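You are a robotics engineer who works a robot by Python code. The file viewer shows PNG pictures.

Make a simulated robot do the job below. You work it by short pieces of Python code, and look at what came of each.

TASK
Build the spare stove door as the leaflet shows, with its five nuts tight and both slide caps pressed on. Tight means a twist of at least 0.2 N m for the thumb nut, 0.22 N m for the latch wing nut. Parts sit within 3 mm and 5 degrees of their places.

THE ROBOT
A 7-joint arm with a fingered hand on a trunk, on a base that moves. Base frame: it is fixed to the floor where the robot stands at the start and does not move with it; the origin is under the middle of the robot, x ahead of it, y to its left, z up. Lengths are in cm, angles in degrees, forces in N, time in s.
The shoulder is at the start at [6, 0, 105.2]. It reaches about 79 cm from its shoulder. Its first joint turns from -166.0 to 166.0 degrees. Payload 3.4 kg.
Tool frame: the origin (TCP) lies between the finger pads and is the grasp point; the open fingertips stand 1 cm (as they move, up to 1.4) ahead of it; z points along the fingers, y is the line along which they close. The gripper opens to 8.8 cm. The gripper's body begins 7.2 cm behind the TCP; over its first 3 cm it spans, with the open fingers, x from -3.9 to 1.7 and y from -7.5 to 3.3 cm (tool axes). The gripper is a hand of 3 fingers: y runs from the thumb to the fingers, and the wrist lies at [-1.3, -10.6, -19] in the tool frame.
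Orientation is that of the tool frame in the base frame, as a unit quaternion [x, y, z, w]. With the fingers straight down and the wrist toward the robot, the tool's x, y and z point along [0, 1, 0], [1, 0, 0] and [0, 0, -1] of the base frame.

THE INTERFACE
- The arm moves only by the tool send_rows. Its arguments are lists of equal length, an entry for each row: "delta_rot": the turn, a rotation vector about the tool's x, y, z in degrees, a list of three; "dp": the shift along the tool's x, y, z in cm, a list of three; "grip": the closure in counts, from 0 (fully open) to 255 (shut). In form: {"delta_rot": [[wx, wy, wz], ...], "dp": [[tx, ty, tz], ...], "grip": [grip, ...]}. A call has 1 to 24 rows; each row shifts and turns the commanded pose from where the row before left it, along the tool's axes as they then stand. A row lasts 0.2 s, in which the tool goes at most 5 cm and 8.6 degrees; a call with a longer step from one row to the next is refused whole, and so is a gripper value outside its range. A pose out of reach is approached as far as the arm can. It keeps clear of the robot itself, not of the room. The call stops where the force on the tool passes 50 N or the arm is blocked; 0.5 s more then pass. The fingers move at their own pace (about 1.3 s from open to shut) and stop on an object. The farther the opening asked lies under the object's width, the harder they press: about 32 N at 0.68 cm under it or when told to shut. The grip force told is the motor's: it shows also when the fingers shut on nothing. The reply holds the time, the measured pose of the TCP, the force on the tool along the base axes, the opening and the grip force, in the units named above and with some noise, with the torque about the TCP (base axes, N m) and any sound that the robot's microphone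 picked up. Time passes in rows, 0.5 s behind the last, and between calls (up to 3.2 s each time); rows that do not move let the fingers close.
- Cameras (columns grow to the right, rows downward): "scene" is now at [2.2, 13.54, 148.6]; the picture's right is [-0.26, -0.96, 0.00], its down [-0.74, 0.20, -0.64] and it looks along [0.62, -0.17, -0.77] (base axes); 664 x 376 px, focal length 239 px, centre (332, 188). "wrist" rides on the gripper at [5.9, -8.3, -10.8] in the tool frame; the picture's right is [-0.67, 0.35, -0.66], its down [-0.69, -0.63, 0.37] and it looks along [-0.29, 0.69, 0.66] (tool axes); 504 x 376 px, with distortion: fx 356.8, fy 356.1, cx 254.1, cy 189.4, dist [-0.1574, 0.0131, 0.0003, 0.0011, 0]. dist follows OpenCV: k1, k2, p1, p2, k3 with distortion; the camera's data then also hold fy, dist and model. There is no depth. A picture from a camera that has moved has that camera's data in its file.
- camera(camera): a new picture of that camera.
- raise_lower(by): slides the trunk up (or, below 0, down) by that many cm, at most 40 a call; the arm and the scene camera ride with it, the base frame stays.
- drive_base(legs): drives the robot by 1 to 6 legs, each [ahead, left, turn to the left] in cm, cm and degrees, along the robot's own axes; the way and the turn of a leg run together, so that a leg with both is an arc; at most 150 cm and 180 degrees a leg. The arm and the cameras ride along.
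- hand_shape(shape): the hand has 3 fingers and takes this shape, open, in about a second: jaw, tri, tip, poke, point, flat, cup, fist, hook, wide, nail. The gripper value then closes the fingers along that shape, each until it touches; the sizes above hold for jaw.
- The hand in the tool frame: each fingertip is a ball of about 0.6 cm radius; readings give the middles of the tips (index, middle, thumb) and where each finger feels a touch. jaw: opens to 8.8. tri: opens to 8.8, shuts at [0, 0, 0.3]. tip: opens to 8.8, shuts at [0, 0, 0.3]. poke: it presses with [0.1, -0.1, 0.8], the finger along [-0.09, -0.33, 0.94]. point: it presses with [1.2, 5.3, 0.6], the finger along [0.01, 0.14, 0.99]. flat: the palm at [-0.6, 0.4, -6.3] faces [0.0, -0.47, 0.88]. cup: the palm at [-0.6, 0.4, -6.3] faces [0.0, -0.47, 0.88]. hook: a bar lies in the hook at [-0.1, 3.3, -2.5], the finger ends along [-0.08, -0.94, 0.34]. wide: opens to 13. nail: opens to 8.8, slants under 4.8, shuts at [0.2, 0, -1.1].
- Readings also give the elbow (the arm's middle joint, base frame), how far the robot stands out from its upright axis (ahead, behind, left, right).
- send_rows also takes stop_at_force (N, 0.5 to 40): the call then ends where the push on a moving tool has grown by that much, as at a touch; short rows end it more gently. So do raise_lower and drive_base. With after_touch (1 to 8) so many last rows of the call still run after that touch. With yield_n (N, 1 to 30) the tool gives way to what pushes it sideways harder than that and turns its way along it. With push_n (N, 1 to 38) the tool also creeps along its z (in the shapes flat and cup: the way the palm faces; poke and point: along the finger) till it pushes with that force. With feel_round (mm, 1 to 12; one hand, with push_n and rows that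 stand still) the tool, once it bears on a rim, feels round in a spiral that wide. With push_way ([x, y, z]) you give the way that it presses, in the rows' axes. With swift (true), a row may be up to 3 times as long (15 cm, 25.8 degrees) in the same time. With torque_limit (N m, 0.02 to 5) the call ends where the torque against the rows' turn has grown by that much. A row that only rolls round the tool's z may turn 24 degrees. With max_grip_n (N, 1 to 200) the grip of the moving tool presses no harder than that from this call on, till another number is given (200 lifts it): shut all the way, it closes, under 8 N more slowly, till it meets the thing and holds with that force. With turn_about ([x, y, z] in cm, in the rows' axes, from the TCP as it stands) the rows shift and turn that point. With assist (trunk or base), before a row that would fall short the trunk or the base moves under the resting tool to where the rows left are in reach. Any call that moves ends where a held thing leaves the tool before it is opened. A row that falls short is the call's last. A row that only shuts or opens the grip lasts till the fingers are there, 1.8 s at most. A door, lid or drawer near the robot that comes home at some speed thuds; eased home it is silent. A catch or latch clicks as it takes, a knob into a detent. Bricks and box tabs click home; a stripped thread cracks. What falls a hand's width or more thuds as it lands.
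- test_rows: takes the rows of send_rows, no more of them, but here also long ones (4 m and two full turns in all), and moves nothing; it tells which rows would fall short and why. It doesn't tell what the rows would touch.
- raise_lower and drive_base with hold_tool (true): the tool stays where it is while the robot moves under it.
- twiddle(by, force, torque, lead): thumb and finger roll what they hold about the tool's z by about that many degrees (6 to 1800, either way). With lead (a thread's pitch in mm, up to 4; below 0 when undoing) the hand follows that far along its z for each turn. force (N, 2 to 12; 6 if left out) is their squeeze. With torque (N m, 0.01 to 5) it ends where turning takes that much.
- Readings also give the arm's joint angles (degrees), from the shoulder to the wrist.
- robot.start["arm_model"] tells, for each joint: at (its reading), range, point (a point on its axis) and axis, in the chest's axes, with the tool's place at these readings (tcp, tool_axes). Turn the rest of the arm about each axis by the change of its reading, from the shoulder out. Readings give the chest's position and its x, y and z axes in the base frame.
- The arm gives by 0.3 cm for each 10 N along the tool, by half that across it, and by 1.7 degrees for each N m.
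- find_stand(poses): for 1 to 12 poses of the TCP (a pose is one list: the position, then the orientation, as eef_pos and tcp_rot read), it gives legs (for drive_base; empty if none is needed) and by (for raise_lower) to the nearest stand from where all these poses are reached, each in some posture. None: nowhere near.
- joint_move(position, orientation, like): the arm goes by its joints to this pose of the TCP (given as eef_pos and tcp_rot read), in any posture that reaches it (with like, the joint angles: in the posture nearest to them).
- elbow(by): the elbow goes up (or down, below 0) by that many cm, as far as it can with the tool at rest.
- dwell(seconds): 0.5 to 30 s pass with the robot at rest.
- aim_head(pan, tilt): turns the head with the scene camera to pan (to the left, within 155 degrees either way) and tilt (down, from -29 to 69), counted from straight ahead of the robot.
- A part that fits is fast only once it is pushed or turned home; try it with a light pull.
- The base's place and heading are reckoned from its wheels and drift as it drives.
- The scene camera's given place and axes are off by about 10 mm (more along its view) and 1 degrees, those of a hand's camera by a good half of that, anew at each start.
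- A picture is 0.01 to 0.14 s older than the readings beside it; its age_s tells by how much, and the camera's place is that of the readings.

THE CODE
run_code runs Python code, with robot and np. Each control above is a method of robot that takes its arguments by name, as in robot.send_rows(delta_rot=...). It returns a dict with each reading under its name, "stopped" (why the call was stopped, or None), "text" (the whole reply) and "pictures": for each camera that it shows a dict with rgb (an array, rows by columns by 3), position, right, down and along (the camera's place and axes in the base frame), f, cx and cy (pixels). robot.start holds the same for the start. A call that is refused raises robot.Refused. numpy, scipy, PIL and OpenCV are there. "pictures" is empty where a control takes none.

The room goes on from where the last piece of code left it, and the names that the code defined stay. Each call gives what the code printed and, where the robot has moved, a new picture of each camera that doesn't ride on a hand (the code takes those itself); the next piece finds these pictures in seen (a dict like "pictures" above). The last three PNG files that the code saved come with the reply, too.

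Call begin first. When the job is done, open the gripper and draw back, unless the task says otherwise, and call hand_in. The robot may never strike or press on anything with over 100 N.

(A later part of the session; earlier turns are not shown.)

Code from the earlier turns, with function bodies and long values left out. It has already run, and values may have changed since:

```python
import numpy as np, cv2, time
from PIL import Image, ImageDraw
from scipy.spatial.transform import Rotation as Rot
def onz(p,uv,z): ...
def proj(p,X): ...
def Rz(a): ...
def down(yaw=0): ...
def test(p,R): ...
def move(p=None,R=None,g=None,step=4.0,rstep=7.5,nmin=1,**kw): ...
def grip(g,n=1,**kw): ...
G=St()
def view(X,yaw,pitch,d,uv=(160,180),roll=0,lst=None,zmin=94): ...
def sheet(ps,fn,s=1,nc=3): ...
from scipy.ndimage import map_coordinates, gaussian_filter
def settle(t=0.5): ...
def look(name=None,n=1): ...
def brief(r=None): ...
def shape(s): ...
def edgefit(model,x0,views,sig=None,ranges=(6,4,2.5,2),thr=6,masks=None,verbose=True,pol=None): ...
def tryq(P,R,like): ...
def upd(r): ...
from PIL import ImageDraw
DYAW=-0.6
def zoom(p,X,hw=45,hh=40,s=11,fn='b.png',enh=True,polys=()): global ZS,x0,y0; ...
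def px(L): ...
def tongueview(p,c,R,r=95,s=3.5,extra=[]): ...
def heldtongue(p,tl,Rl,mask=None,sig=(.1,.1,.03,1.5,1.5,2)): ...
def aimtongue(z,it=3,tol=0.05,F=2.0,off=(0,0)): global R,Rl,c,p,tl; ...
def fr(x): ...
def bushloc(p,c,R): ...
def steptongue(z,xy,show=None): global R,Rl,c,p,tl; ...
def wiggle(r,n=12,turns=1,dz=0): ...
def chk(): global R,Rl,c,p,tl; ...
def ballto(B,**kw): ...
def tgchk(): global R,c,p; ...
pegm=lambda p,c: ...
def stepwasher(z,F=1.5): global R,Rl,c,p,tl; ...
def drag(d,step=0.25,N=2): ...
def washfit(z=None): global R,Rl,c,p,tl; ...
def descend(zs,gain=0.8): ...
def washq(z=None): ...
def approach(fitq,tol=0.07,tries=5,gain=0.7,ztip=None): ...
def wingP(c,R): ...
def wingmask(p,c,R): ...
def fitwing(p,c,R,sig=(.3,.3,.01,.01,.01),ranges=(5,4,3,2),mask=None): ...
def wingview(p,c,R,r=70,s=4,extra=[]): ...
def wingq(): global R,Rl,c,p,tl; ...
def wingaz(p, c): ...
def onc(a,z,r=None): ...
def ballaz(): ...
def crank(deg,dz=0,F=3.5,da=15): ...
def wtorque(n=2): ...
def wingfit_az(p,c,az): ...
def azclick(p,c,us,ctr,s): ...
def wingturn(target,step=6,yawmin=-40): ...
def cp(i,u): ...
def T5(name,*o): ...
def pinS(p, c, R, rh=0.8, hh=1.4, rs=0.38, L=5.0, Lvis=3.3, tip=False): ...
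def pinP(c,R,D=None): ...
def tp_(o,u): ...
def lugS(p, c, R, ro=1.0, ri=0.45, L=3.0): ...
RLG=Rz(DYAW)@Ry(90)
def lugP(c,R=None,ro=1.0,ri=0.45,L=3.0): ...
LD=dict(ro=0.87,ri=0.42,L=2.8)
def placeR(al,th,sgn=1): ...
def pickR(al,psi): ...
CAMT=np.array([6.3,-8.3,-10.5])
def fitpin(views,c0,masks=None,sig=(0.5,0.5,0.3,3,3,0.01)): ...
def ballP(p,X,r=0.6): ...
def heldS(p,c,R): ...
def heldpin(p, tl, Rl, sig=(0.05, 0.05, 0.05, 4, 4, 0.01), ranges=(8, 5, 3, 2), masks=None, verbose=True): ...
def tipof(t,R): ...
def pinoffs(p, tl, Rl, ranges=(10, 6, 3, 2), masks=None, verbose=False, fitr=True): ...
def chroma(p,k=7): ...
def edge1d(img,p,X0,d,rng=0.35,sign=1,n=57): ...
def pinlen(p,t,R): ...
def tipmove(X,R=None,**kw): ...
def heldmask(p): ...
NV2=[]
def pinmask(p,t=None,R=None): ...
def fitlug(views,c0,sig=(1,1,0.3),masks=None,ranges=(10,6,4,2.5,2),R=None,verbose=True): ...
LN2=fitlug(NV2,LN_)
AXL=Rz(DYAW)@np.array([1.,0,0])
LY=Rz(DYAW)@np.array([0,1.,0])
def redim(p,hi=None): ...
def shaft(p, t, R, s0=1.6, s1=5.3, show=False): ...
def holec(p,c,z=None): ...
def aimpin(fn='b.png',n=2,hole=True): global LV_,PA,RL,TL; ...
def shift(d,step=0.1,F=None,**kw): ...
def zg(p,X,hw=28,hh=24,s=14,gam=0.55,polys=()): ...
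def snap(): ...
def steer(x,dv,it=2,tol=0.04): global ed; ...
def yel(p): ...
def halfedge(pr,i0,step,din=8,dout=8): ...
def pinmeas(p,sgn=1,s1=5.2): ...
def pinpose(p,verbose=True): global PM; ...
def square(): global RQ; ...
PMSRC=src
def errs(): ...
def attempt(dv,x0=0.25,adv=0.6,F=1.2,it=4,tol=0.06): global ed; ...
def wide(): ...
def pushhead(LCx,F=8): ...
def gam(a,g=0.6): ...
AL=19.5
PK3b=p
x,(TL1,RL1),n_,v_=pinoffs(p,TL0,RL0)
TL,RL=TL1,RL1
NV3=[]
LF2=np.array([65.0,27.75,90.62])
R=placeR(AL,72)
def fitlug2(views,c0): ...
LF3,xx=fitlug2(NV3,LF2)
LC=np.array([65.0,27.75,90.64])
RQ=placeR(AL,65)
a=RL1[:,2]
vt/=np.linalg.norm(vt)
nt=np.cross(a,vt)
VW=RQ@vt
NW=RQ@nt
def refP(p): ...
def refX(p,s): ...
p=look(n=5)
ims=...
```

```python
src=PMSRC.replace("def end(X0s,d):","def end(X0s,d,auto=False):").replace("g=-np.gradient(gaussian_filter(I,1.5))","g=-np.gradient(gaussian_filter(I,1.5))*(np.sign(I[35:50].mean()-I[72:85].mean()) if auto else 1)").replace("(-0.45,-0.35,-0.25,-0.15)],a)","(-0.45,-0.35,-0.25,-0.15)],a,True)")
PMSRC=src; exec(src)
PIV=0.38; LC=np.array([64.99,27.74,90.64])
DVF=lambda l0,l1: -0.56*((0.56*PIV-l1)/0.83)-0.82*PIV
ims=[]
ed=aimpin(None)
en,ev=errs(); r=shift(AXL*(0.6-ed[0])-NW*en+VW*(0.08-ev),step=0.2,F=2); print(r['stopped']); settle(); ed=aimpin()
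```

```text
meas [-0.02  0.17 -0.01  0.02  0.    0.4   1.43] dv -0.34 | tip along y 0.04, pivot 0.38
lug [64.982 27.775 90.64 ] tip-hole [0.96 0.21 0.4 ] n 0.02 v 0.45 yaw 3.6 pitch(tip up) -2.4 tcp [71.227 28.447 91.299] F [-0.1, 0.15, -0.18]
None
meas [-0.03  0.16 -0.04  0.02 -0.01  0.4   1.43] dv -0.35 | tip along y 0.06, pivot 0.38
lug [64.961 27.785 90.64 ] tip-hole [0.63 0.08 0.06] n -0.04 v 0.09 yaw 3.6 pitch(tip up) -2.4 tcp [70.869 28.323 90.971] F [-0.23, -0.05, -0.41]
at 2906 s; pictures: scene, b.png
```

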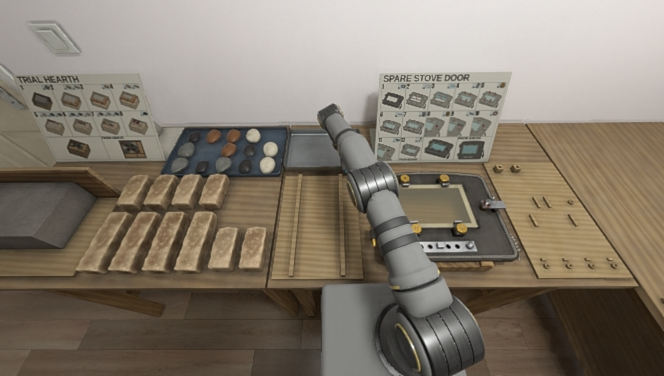

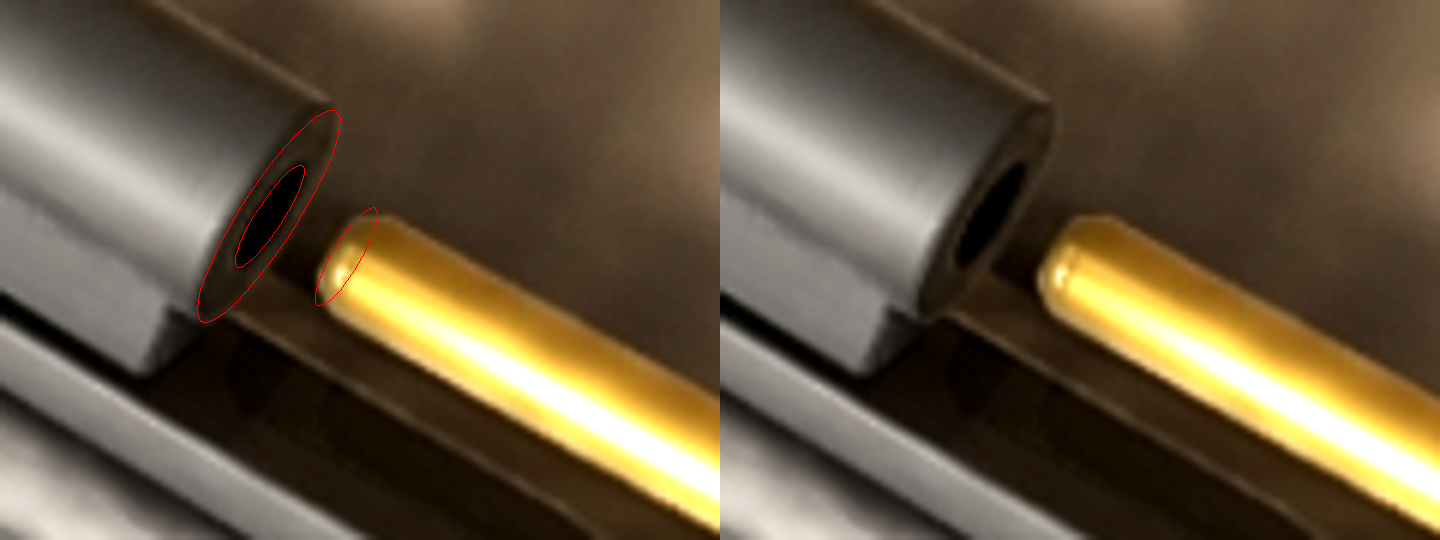

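```python
LC=np.array([64.97,27.78,90.64]); ims=[]
ok=attempt(0.03,x0=0.25,adv=0.6,F=1.2)
sheet(ims,'b.png',nc=3)
```

```text
meas [-0.04  0.16 -0.04  0.01 -0.04  0.4   1.43] dv -0.35 | tip along y 0.06, pivot 0.38
lug [64.97 27.78 90.64] tip-hole [ 0.19 -0.11  0.02] n 0.10 v -0.04 yaw 3.5 pitch(tip up) -2.3 tcp [70.451 28.128 90.923] F [0.25, -0.08, -0.23]
meas [-0.03  0.17  0.07  0.01  0.08  0.4   1.46] dv -0.34 | tip along y 0.05, pivot 0.38
lug [64.97 27.78 90.64] tip-hole [ 0.28  0.1  -0.07] n -0.12 v -0.01 yaw 3.5 pitch(tip up) -2.4 tcp [70.546 28.34  90.836] F [-0.06, 0.25, -0.38]
meas [-0.04  0.15 -0.02  0.   -0.02  0.4   1.44] dv -0.35 | tip along y 0.07, pivot 0.38
lug [64.97 27.78 90.64] tip-hole [0.24 0.   0.06] n 0.02 v 0.05 yaw 3.5 pitch(tip up) -2.4 tcp [70.506 28.239 90.978] F [0.06, -0.04, -0.46]
STOP None
meas [-0.08  0.17 -0.1   0.13  0.02  0.4   1.35] dv -0.34 | tip along y 0.05, pivot 0.38
lug [64.97 27.78 90.64] tip-hole [-0.25  0.04  0.16] n 0.04 v 0.16 yaw 3.9 pitch(tip up) -1.8 tcp [69.893 28.294 91.066] F [-0.33, -0.1, -0.26]
at 2915 s; pictures: scene, b.png
```

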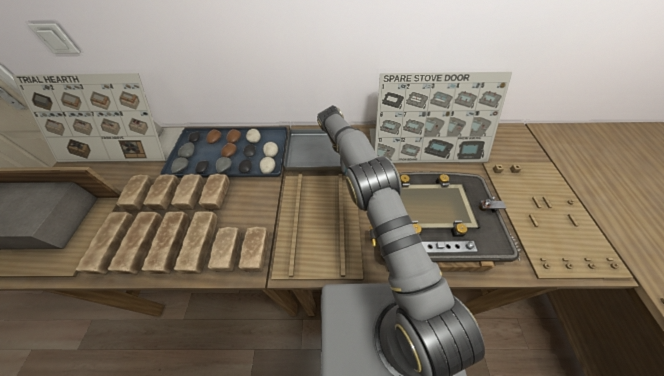

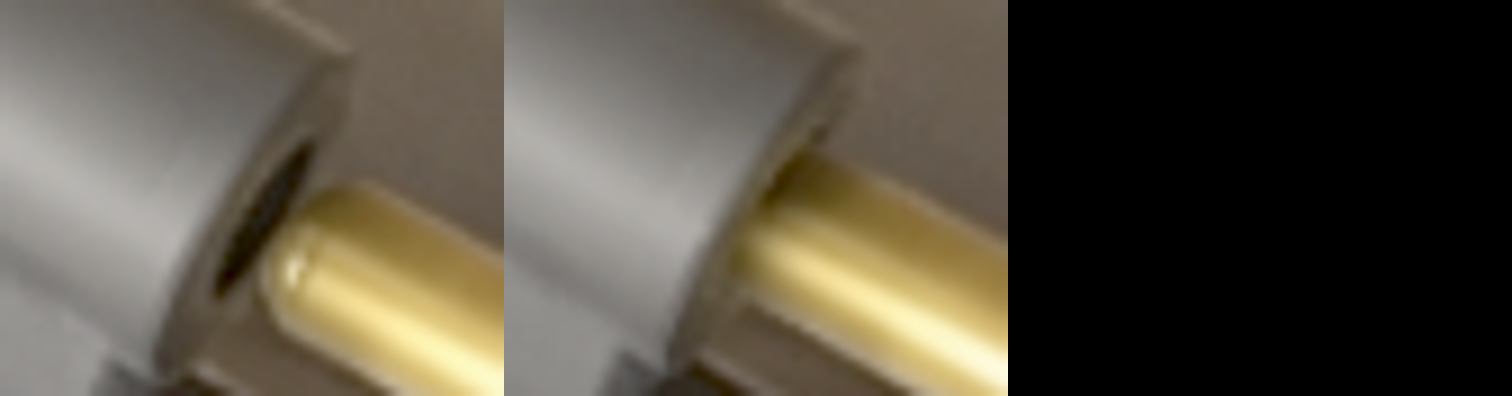

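```python
ims=[]
def headoff():
    h=G.p+G.R@(TL1-0.68*RL1[:,2]+nt*-0.04+[0,0.03,0]); e=h-LC; return np.array([e@AXL,e@LY,e[2]])
print(headoff())
for d,k in ((0.5,0.3),(0.8,0.7),(0.9,0.6)):
    h=headoff(); r=shift(-AXL*d-k*(LY*(h[1]-0.03)+[0,0,h[2]-0.08]),step=0.12,F=2.5); print(r['stopped']); settle(); print(G.p,G.r['mean force'],headoff()); wide()
    if r['stopped']: break
sheet(ims,'b.png',nc=2)
```

```text
[4.678 0.39  0.358]
None
[69.363 28.298 90.924] [-0.33, 0.35, -0.69] [4.148 0.388 0.216]
None
[68.564 28.056 90.76 ] [0.04, 0.08, -0.38] [3.35  0.139 0.053]
None
[67.82  28.022 90.776] [0.09, 0.19, -0.76] [2.608 0.096 0.068]
at 2926 s; pictures: scene, b.png
```

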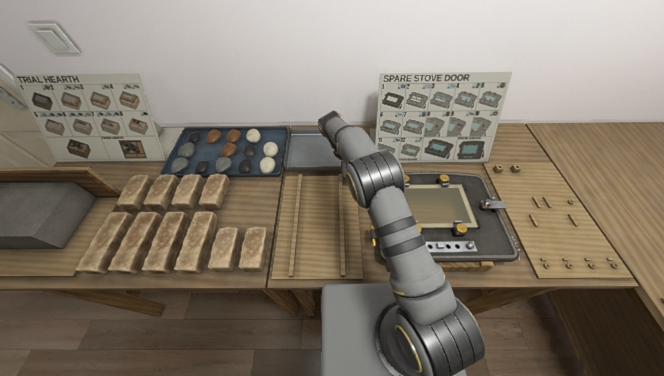

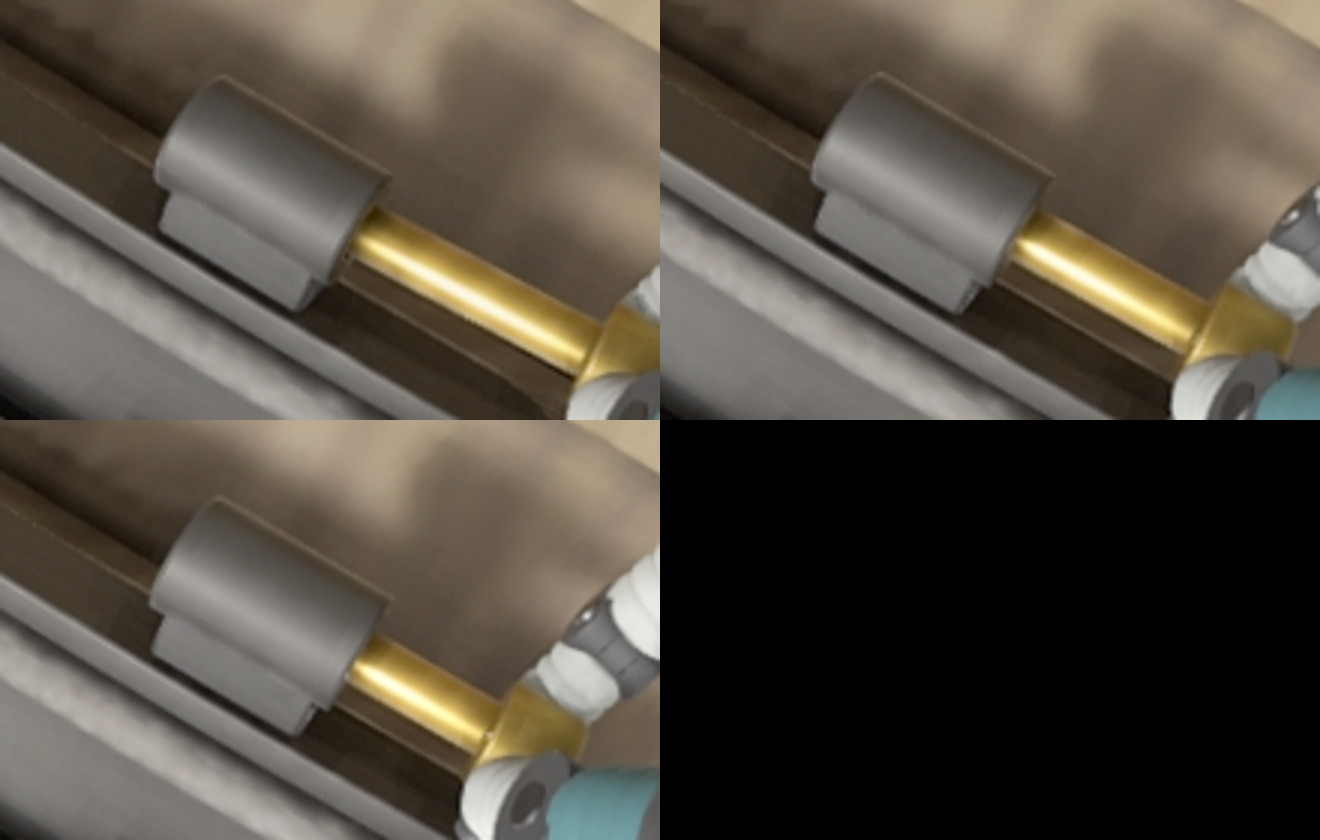

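```python
ims=[]
r=shift(-AXL*1.6,step=0.15,F=3); print(r['stopped']); settle(); print(G.r['mean force'],headoff()); wide()
if not r['stopped']:
    r=shift(-AXL*0.9,step=0.08,F=4); print(r['stopped']); settle(); print(G.r['mean force'],headoff()); wide()
    if headoff()[0]<0.8:
        r=grip(170); print(r['finger_gap'],r['ft_force']); settle(); wide()
        r=shift(-G.R[:,2]*2.3,step=0.4,F=3); print(r['stopped']); settle(); wide()
sheet(ims,'b.png',nc=2)
```

```text
None
[1.26, -0.94, -1.62] [0.965 0.117 0.099]
stopped in row 10: the force on the tool changed by as much as was asked; the commanded pose now lies on the row's line, as far along as the tool got
[2.28, 0.43, -1.33] [0.465 0.128 0.13 ]
2.87 [0.2, 0.0, 0.4]
None
at 2941 s; pictures: scene, b.png
```

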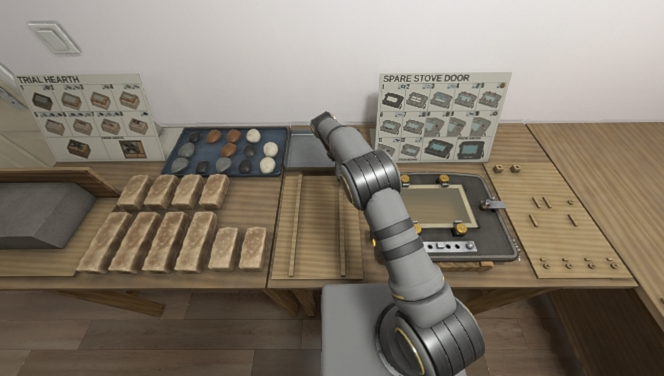

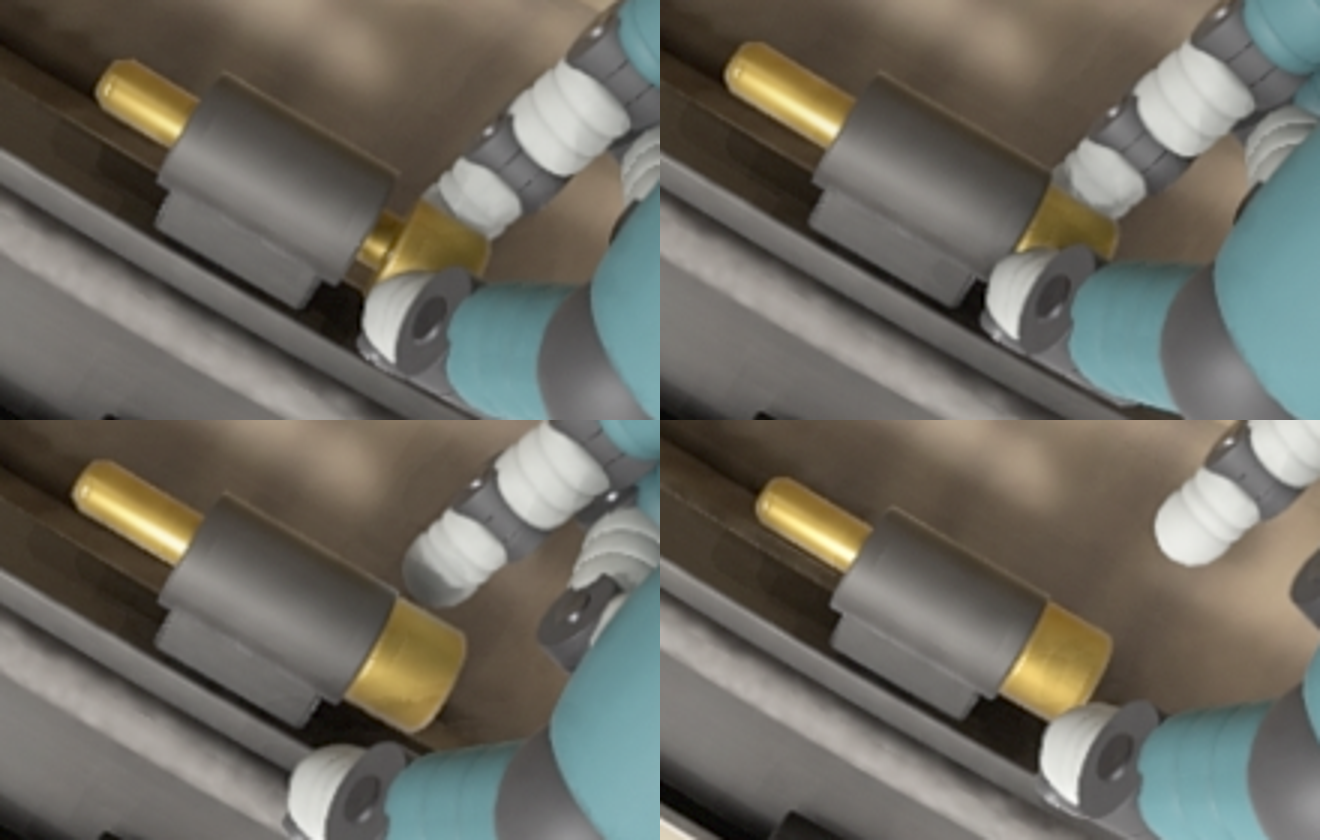

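```python
ims=[]
pushhead(LC+[0,0.05,0.05])
r=move(G.p+[-4,2,9],G.R,step=2); print(G.p,G.q)
sheet(ims,'b.png',nc=2)
```

```text
None
None [3.4, 1.3, 1.0] 0.9805821083139179 ['chest axes: [[0.9999, 0.0134, -0.0004], [-0.0134, 0.9999, -0.001], [0.0004, 0.001, 1.0]]', 'head pan, tilt: [0.1, 55.0]']
[2.78, 0.71, 0.07]
[ 64.108  31.65  100.633] [-27.4  44.8  -8.3  65.2 -11.4  94.7 -51.2]
at 2959 s; pictures: scene, b.png
```

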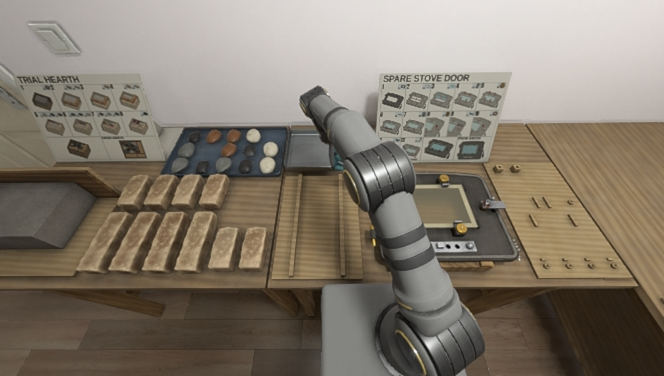

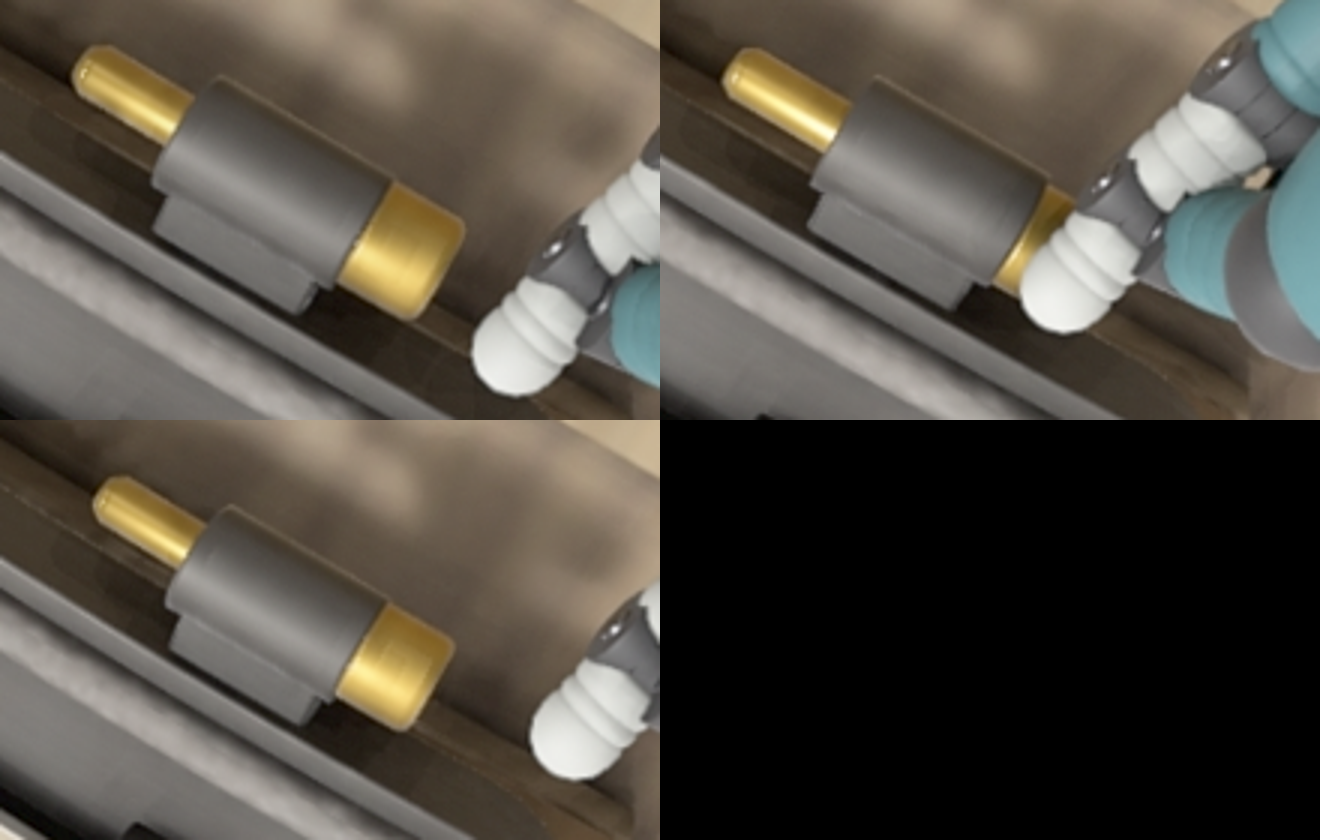

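```python
shape('fist')
r=move([60,24,108],down(20),step=3); print(G.q)
r=upd(robot.drive_base(legs=[[-7,-11,0]])); print(r['robot x, y, heading'],r['chest position'],r['stopped'])
tryq([55,10,110],down(0),[0,0,0,110,0,40,0])
FV=[]
view(np.array([57,11,92.]),0,25,34,uv=(170,170),lst=FV,zmin=99)
view(np.array([57,27,91.]),-30,10,27,uv=(140,170),lst=FV,zmin=98)
view(np.array([48.5,10,92.]),0,15,25,uv=(140,170),lst=FV,zmin=98)
view(np.array([57.6,-6,94.]),0,0,23,uv=(140,170),lst=FV,zmin=99)
view(np.array([65,10,93.]),0,15,25,uv=(140,170),lst=FV,zmin=98)
sheet([gam(p['rgb'],0.8) for p in FV],'a.png',nc=2,s=1.5)
```

```text
[-13.5 -17.7 -18.4 127.9  15.8  36.  -35.1]
(chest moved) [ -6.65  -11.474   0.003]
[12.29, 10.68, 0.9] [12.08, 11.07, 108.86] None
want [  1. -17.  -5. 124.   2.  36.  -6.] 0.0
p [ 55.071  10.038 110.006] | ft_force: [0.6, -0.3, 0.0] | torque: [0.0, 0.04, -0.04] | finger_gap: 0.0 | finger_force: 0.1 | fingertips: [[0.48, -0.44, -4.8], [-0.76, -0.69, -4.81], [1.75, 1.53, -1.59]] | joint angles: [-2.0, -17.0, -7.0, 123.9, 1.5, 36.1, -5.5]
0 [57. 11. 92.] 0 25 [ 52.      8.186 111.573] [-0.9, -4.7, -8.6, 104.4, 0.5, 68.2, -7.1]
1 [57. 27. 91.] -30 10 [ 49.445  25.234 103.44 ] [-8.5, -7.5, 23.3, 124.1, -26.6, 52.8, 77.5]
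2 [48.5 10.  92. ] 0 15 [ 45.193   4.752 102.656] [-9.5, -24.0, -25.3, 137.5, -6.6, 43.3, -10.7]
3 [57.6 -6.  94. ] 0 0 [ 52.901 -11.013 102.024] [-20.1, 11.8, -69.5, 117.4, 56.8, 45.0, -83.2]
4 [65. 10. 93.] 0 15 [ 61.382   4.764 103.658] [-43.7, 24.5, -67.7, 101.2, 37.5, 52.0, -36.2]
at 2978 s; pictures: scene, a.png
```

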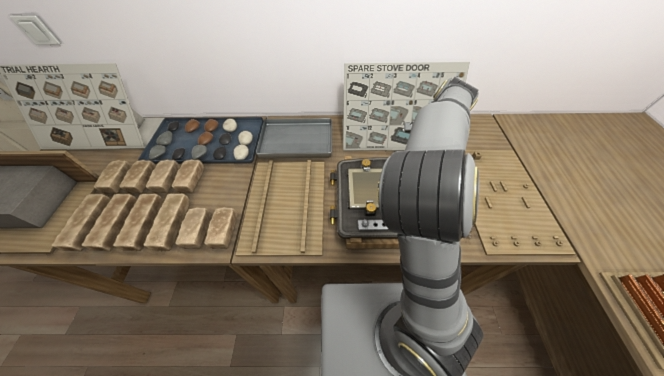

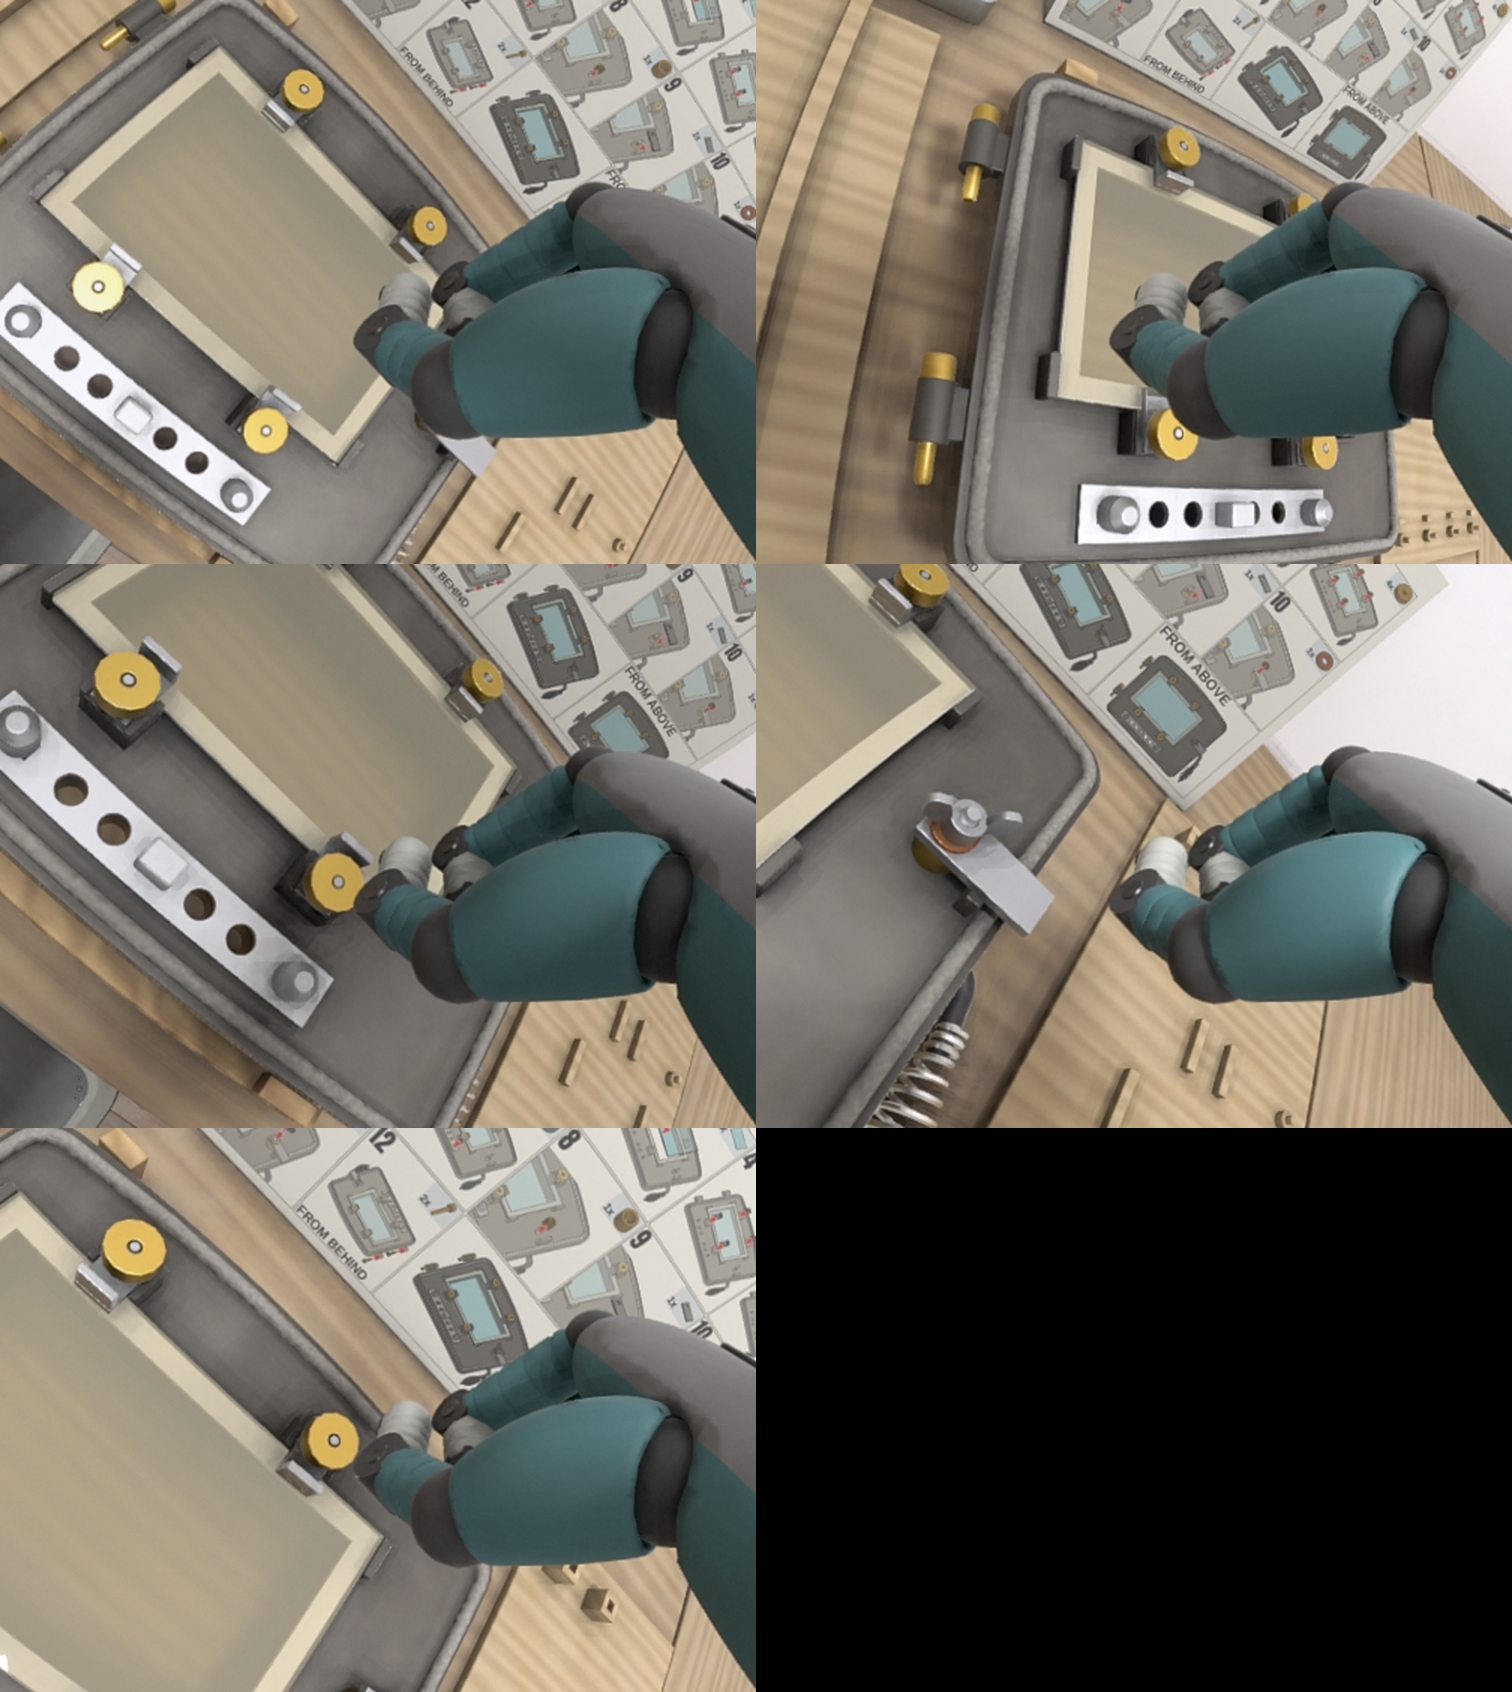

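```python
def rectv(p,C,hw,hh,res=0.02,z=93.5):
    xs=C[0]+np.arange(hh,-hh,-res); ys=C[1]+np.arange(hw,-hw,-res); Y,X=np.meshgrid(ys,xs)
    P=np.c_[X.ravel(),Y.ravel(),np.full(X.size,z)]; P=(P-[C[0],C[1],0])@Rz(DYAW).T+[C[0],C[1],0]
    uv=proj(p,P); A=np.stack([map_coordinates(np.asarray(p['rgb'],float)[...,k],[uv[:,1],uv[:,0]],order=3).reshape(X.shape) for k in range(3)],-1)
    im=Image.fromarray(gam(np.clip(A,0,255),0.75)); d=ImageDraw.Draw(im)
    for k in range(0,im.width,int(1/res)): d.line([(k,0),(k,im.height)],fill=(255,0,0) if k%int(2/res)==0 else None) if k%int(2/res)==0 else None
    for k in range(0,im.height,int(2/res)): d.line([(0,k),(im.width,k)],fill=(255,0,0))
    return np.array(im)
nuts=[(FV[0],(98,287)),(FV[0],(265,431)),(FV[4],(134,1247-1128)),(FV[4],(334,1440-1128))]
ims=[]
for p,u in nuts:
    c=onz(p,np.array(u)/1.5,94.65); print(c); ims.append(rectv(p,c+[0.8 if c[0]<58 else -0.8,0,0],3.5,3.5,z=94.0))
c=onz(FV[3],np.array([968-756,816-564])/1.5,96.3); print(c); ims.append(rectv(FV[3],c+[0,-2.2,0],3.5,3.5,z=94.0))
ims.append(rectv(FV[1],np.array([50,27.7,0]),3.5,3.5,z=90.65)); ims.append(rectv(FV[1],np.array([64,27.7,0]),3.5,3.5,z=90.65))
sheet(ims,'a.png',nc=4)
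Image.fromarray(rectv(FV[0],np.array([56.5,11,0]),17,13,res=0.025,z=92.0)).save('b.png')
```

```text
[49.581 16.707 94.65 ]
[49.573  4.756 94.65 ]
[66.348 16.695 94.65 ]
[66.419  4.739 94.65 ]
[56.547 -5.166 96.3  ]
at 2978 s; pictures: a.png, b.png
```

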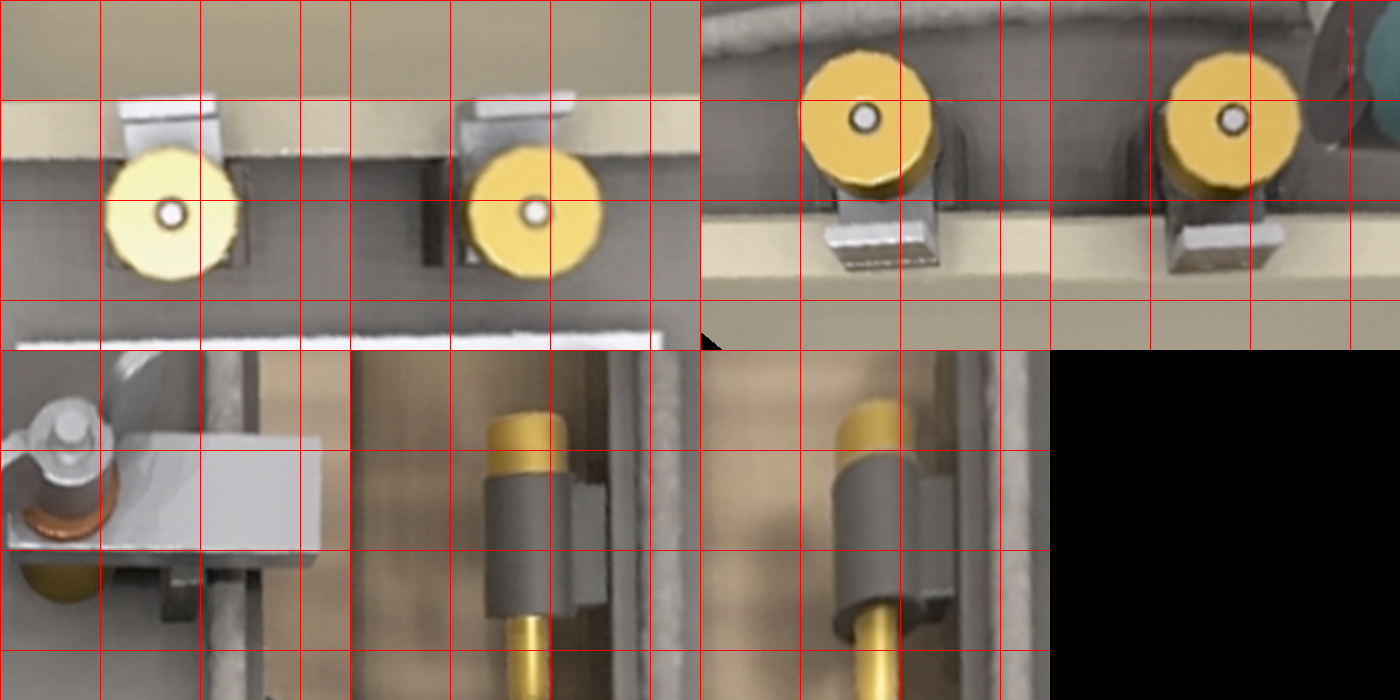

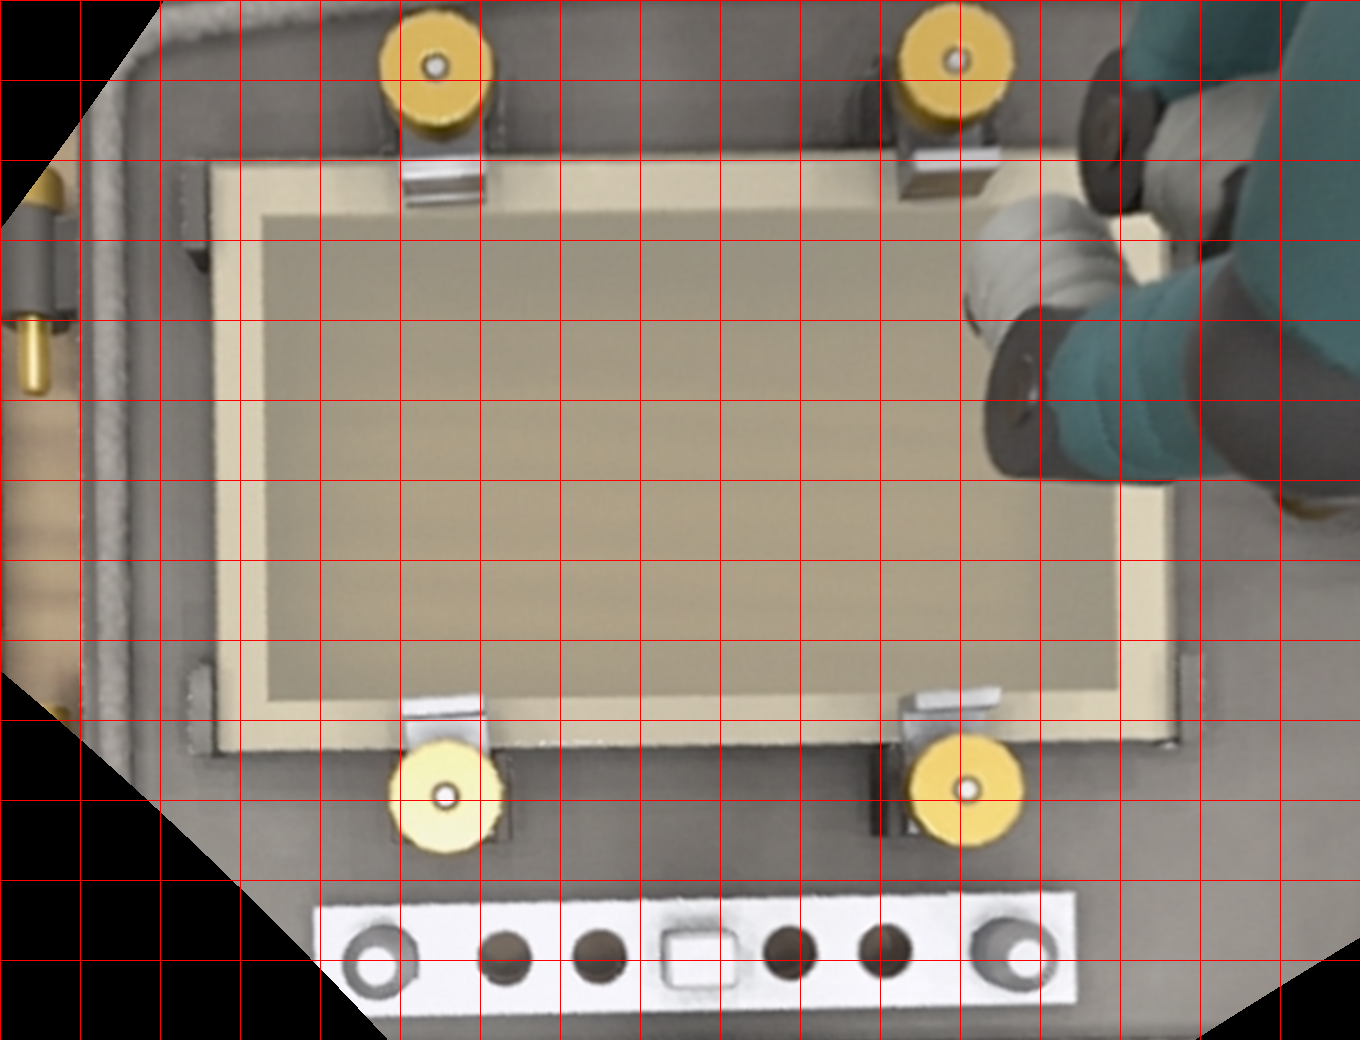

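```python
r=move([52,4,112],down(0),step=3)
shape('jaw'); grip(0,max_grip_n=200)
r=upd(robot.drive_base(legs=[[-14,-8,0]])); print(r['robot x, y, heading'],r['stopped'])
tx=test([36,-22,114],down(-30)); print(tx[:60])
if tx.startswith('every'): move([36,-22,114],down(-30),step=3)
upd(robot.aim_head(pan=0,tilt=48)); upd(robot.dwell(seconds=2)); brief(G.r)
ps=robot.camera(camera='scene')['pictures']['scene']
zoom(ps,np.array([58,8,91.]),hw=140,hh=80,s=5,fn='a.png',enh=False);
```

```text
(chest moved) [-13.809  -8.493  -0.037]
[-1.32, 2.61, 1.0] None
every row is in reach
fingertips at the last pose, as now be
p [ 36.226 -21.854 113.933] | ft_force: [0.1, -1.0, -0.2] | mean force: [0.14, -0.14, -0.17] | torque: [-0.02, 0.0, 0.0] | finger_gap: 8.32 | finger_force: 0.1 | fingertips: [[0.5, 4.96, 0.27], [-0.9, 5.08, 0.32], [0.0, -5.04, 0.09]] | joint angles: [-71.4, 19.1, -126.6, 110.3, 36.9, 50.2, -37.0]
at 2988 s; pictures: scene, a.png
```

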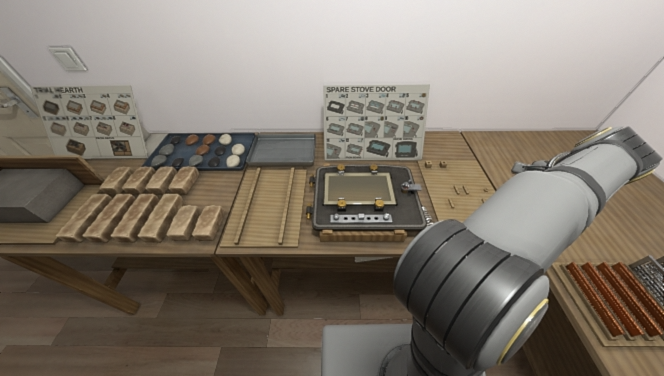

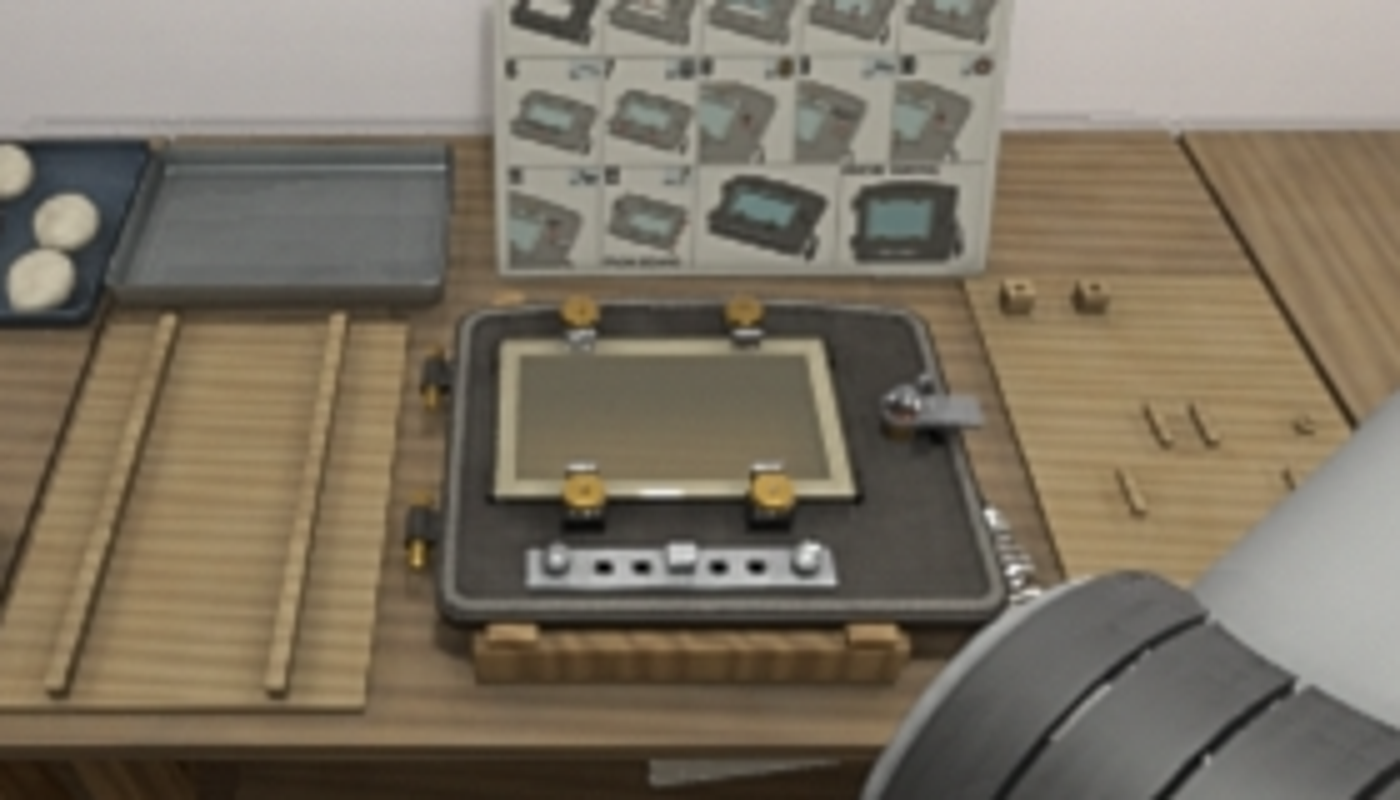

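```python
r=upd(robot.drive_base(legs=[[-22,8,0]])); print(r['robot x, y, heading'],r['stopped'])
upd(robot.aim_head(pan=-8,tilt=50))
ps=robot.camera(camera='scene')['pictures']['scene']
q=dict(ps); q['rgb']=gam(ps['rgb'],0.6)
zoom(q,np.array([70,8,30.]),hw=130,hh=80,s=5,fn='a.png',enh=False);
```

```text
(chest moved) [-22.22    7.763   0.005]
[-23.91, 9.91, 1.2] None
at 2991 s; pictures: scene, a.png
```

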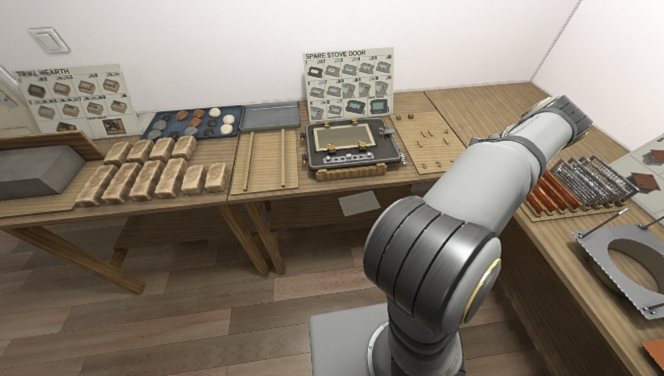

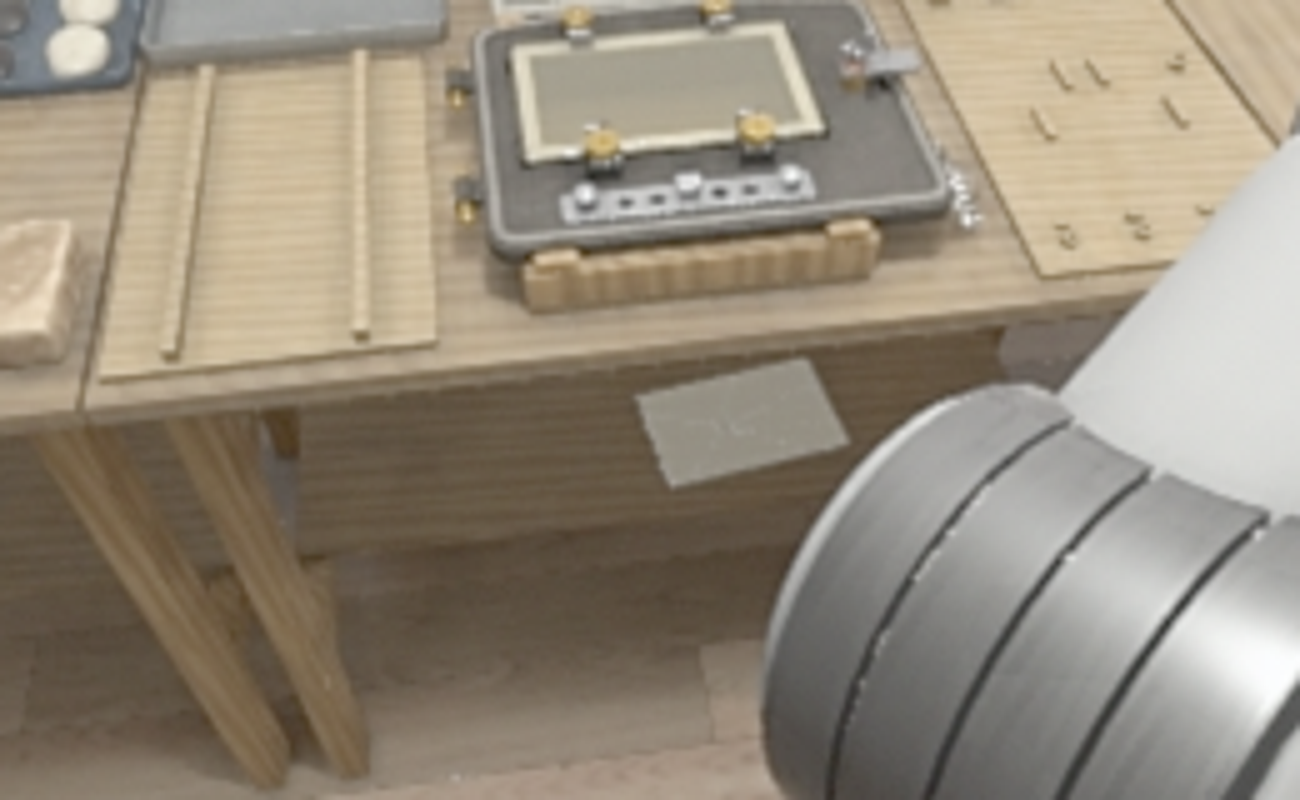

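```python
s0=robot.start['pictures']['scene']
q=dict(s0); q['rgb']=gam(s0['rgb'],0.6)
zoom(q,np.array([45,8,85.]),hw=130,hh=80,s=5,fn='a.png',enh=False);
Image.fromarray(s0['rgb']).resize((1328,752),Image.LANCZOS).save('b.png')
```

```text
at 2991 s; pictures: a.png, b.png
```

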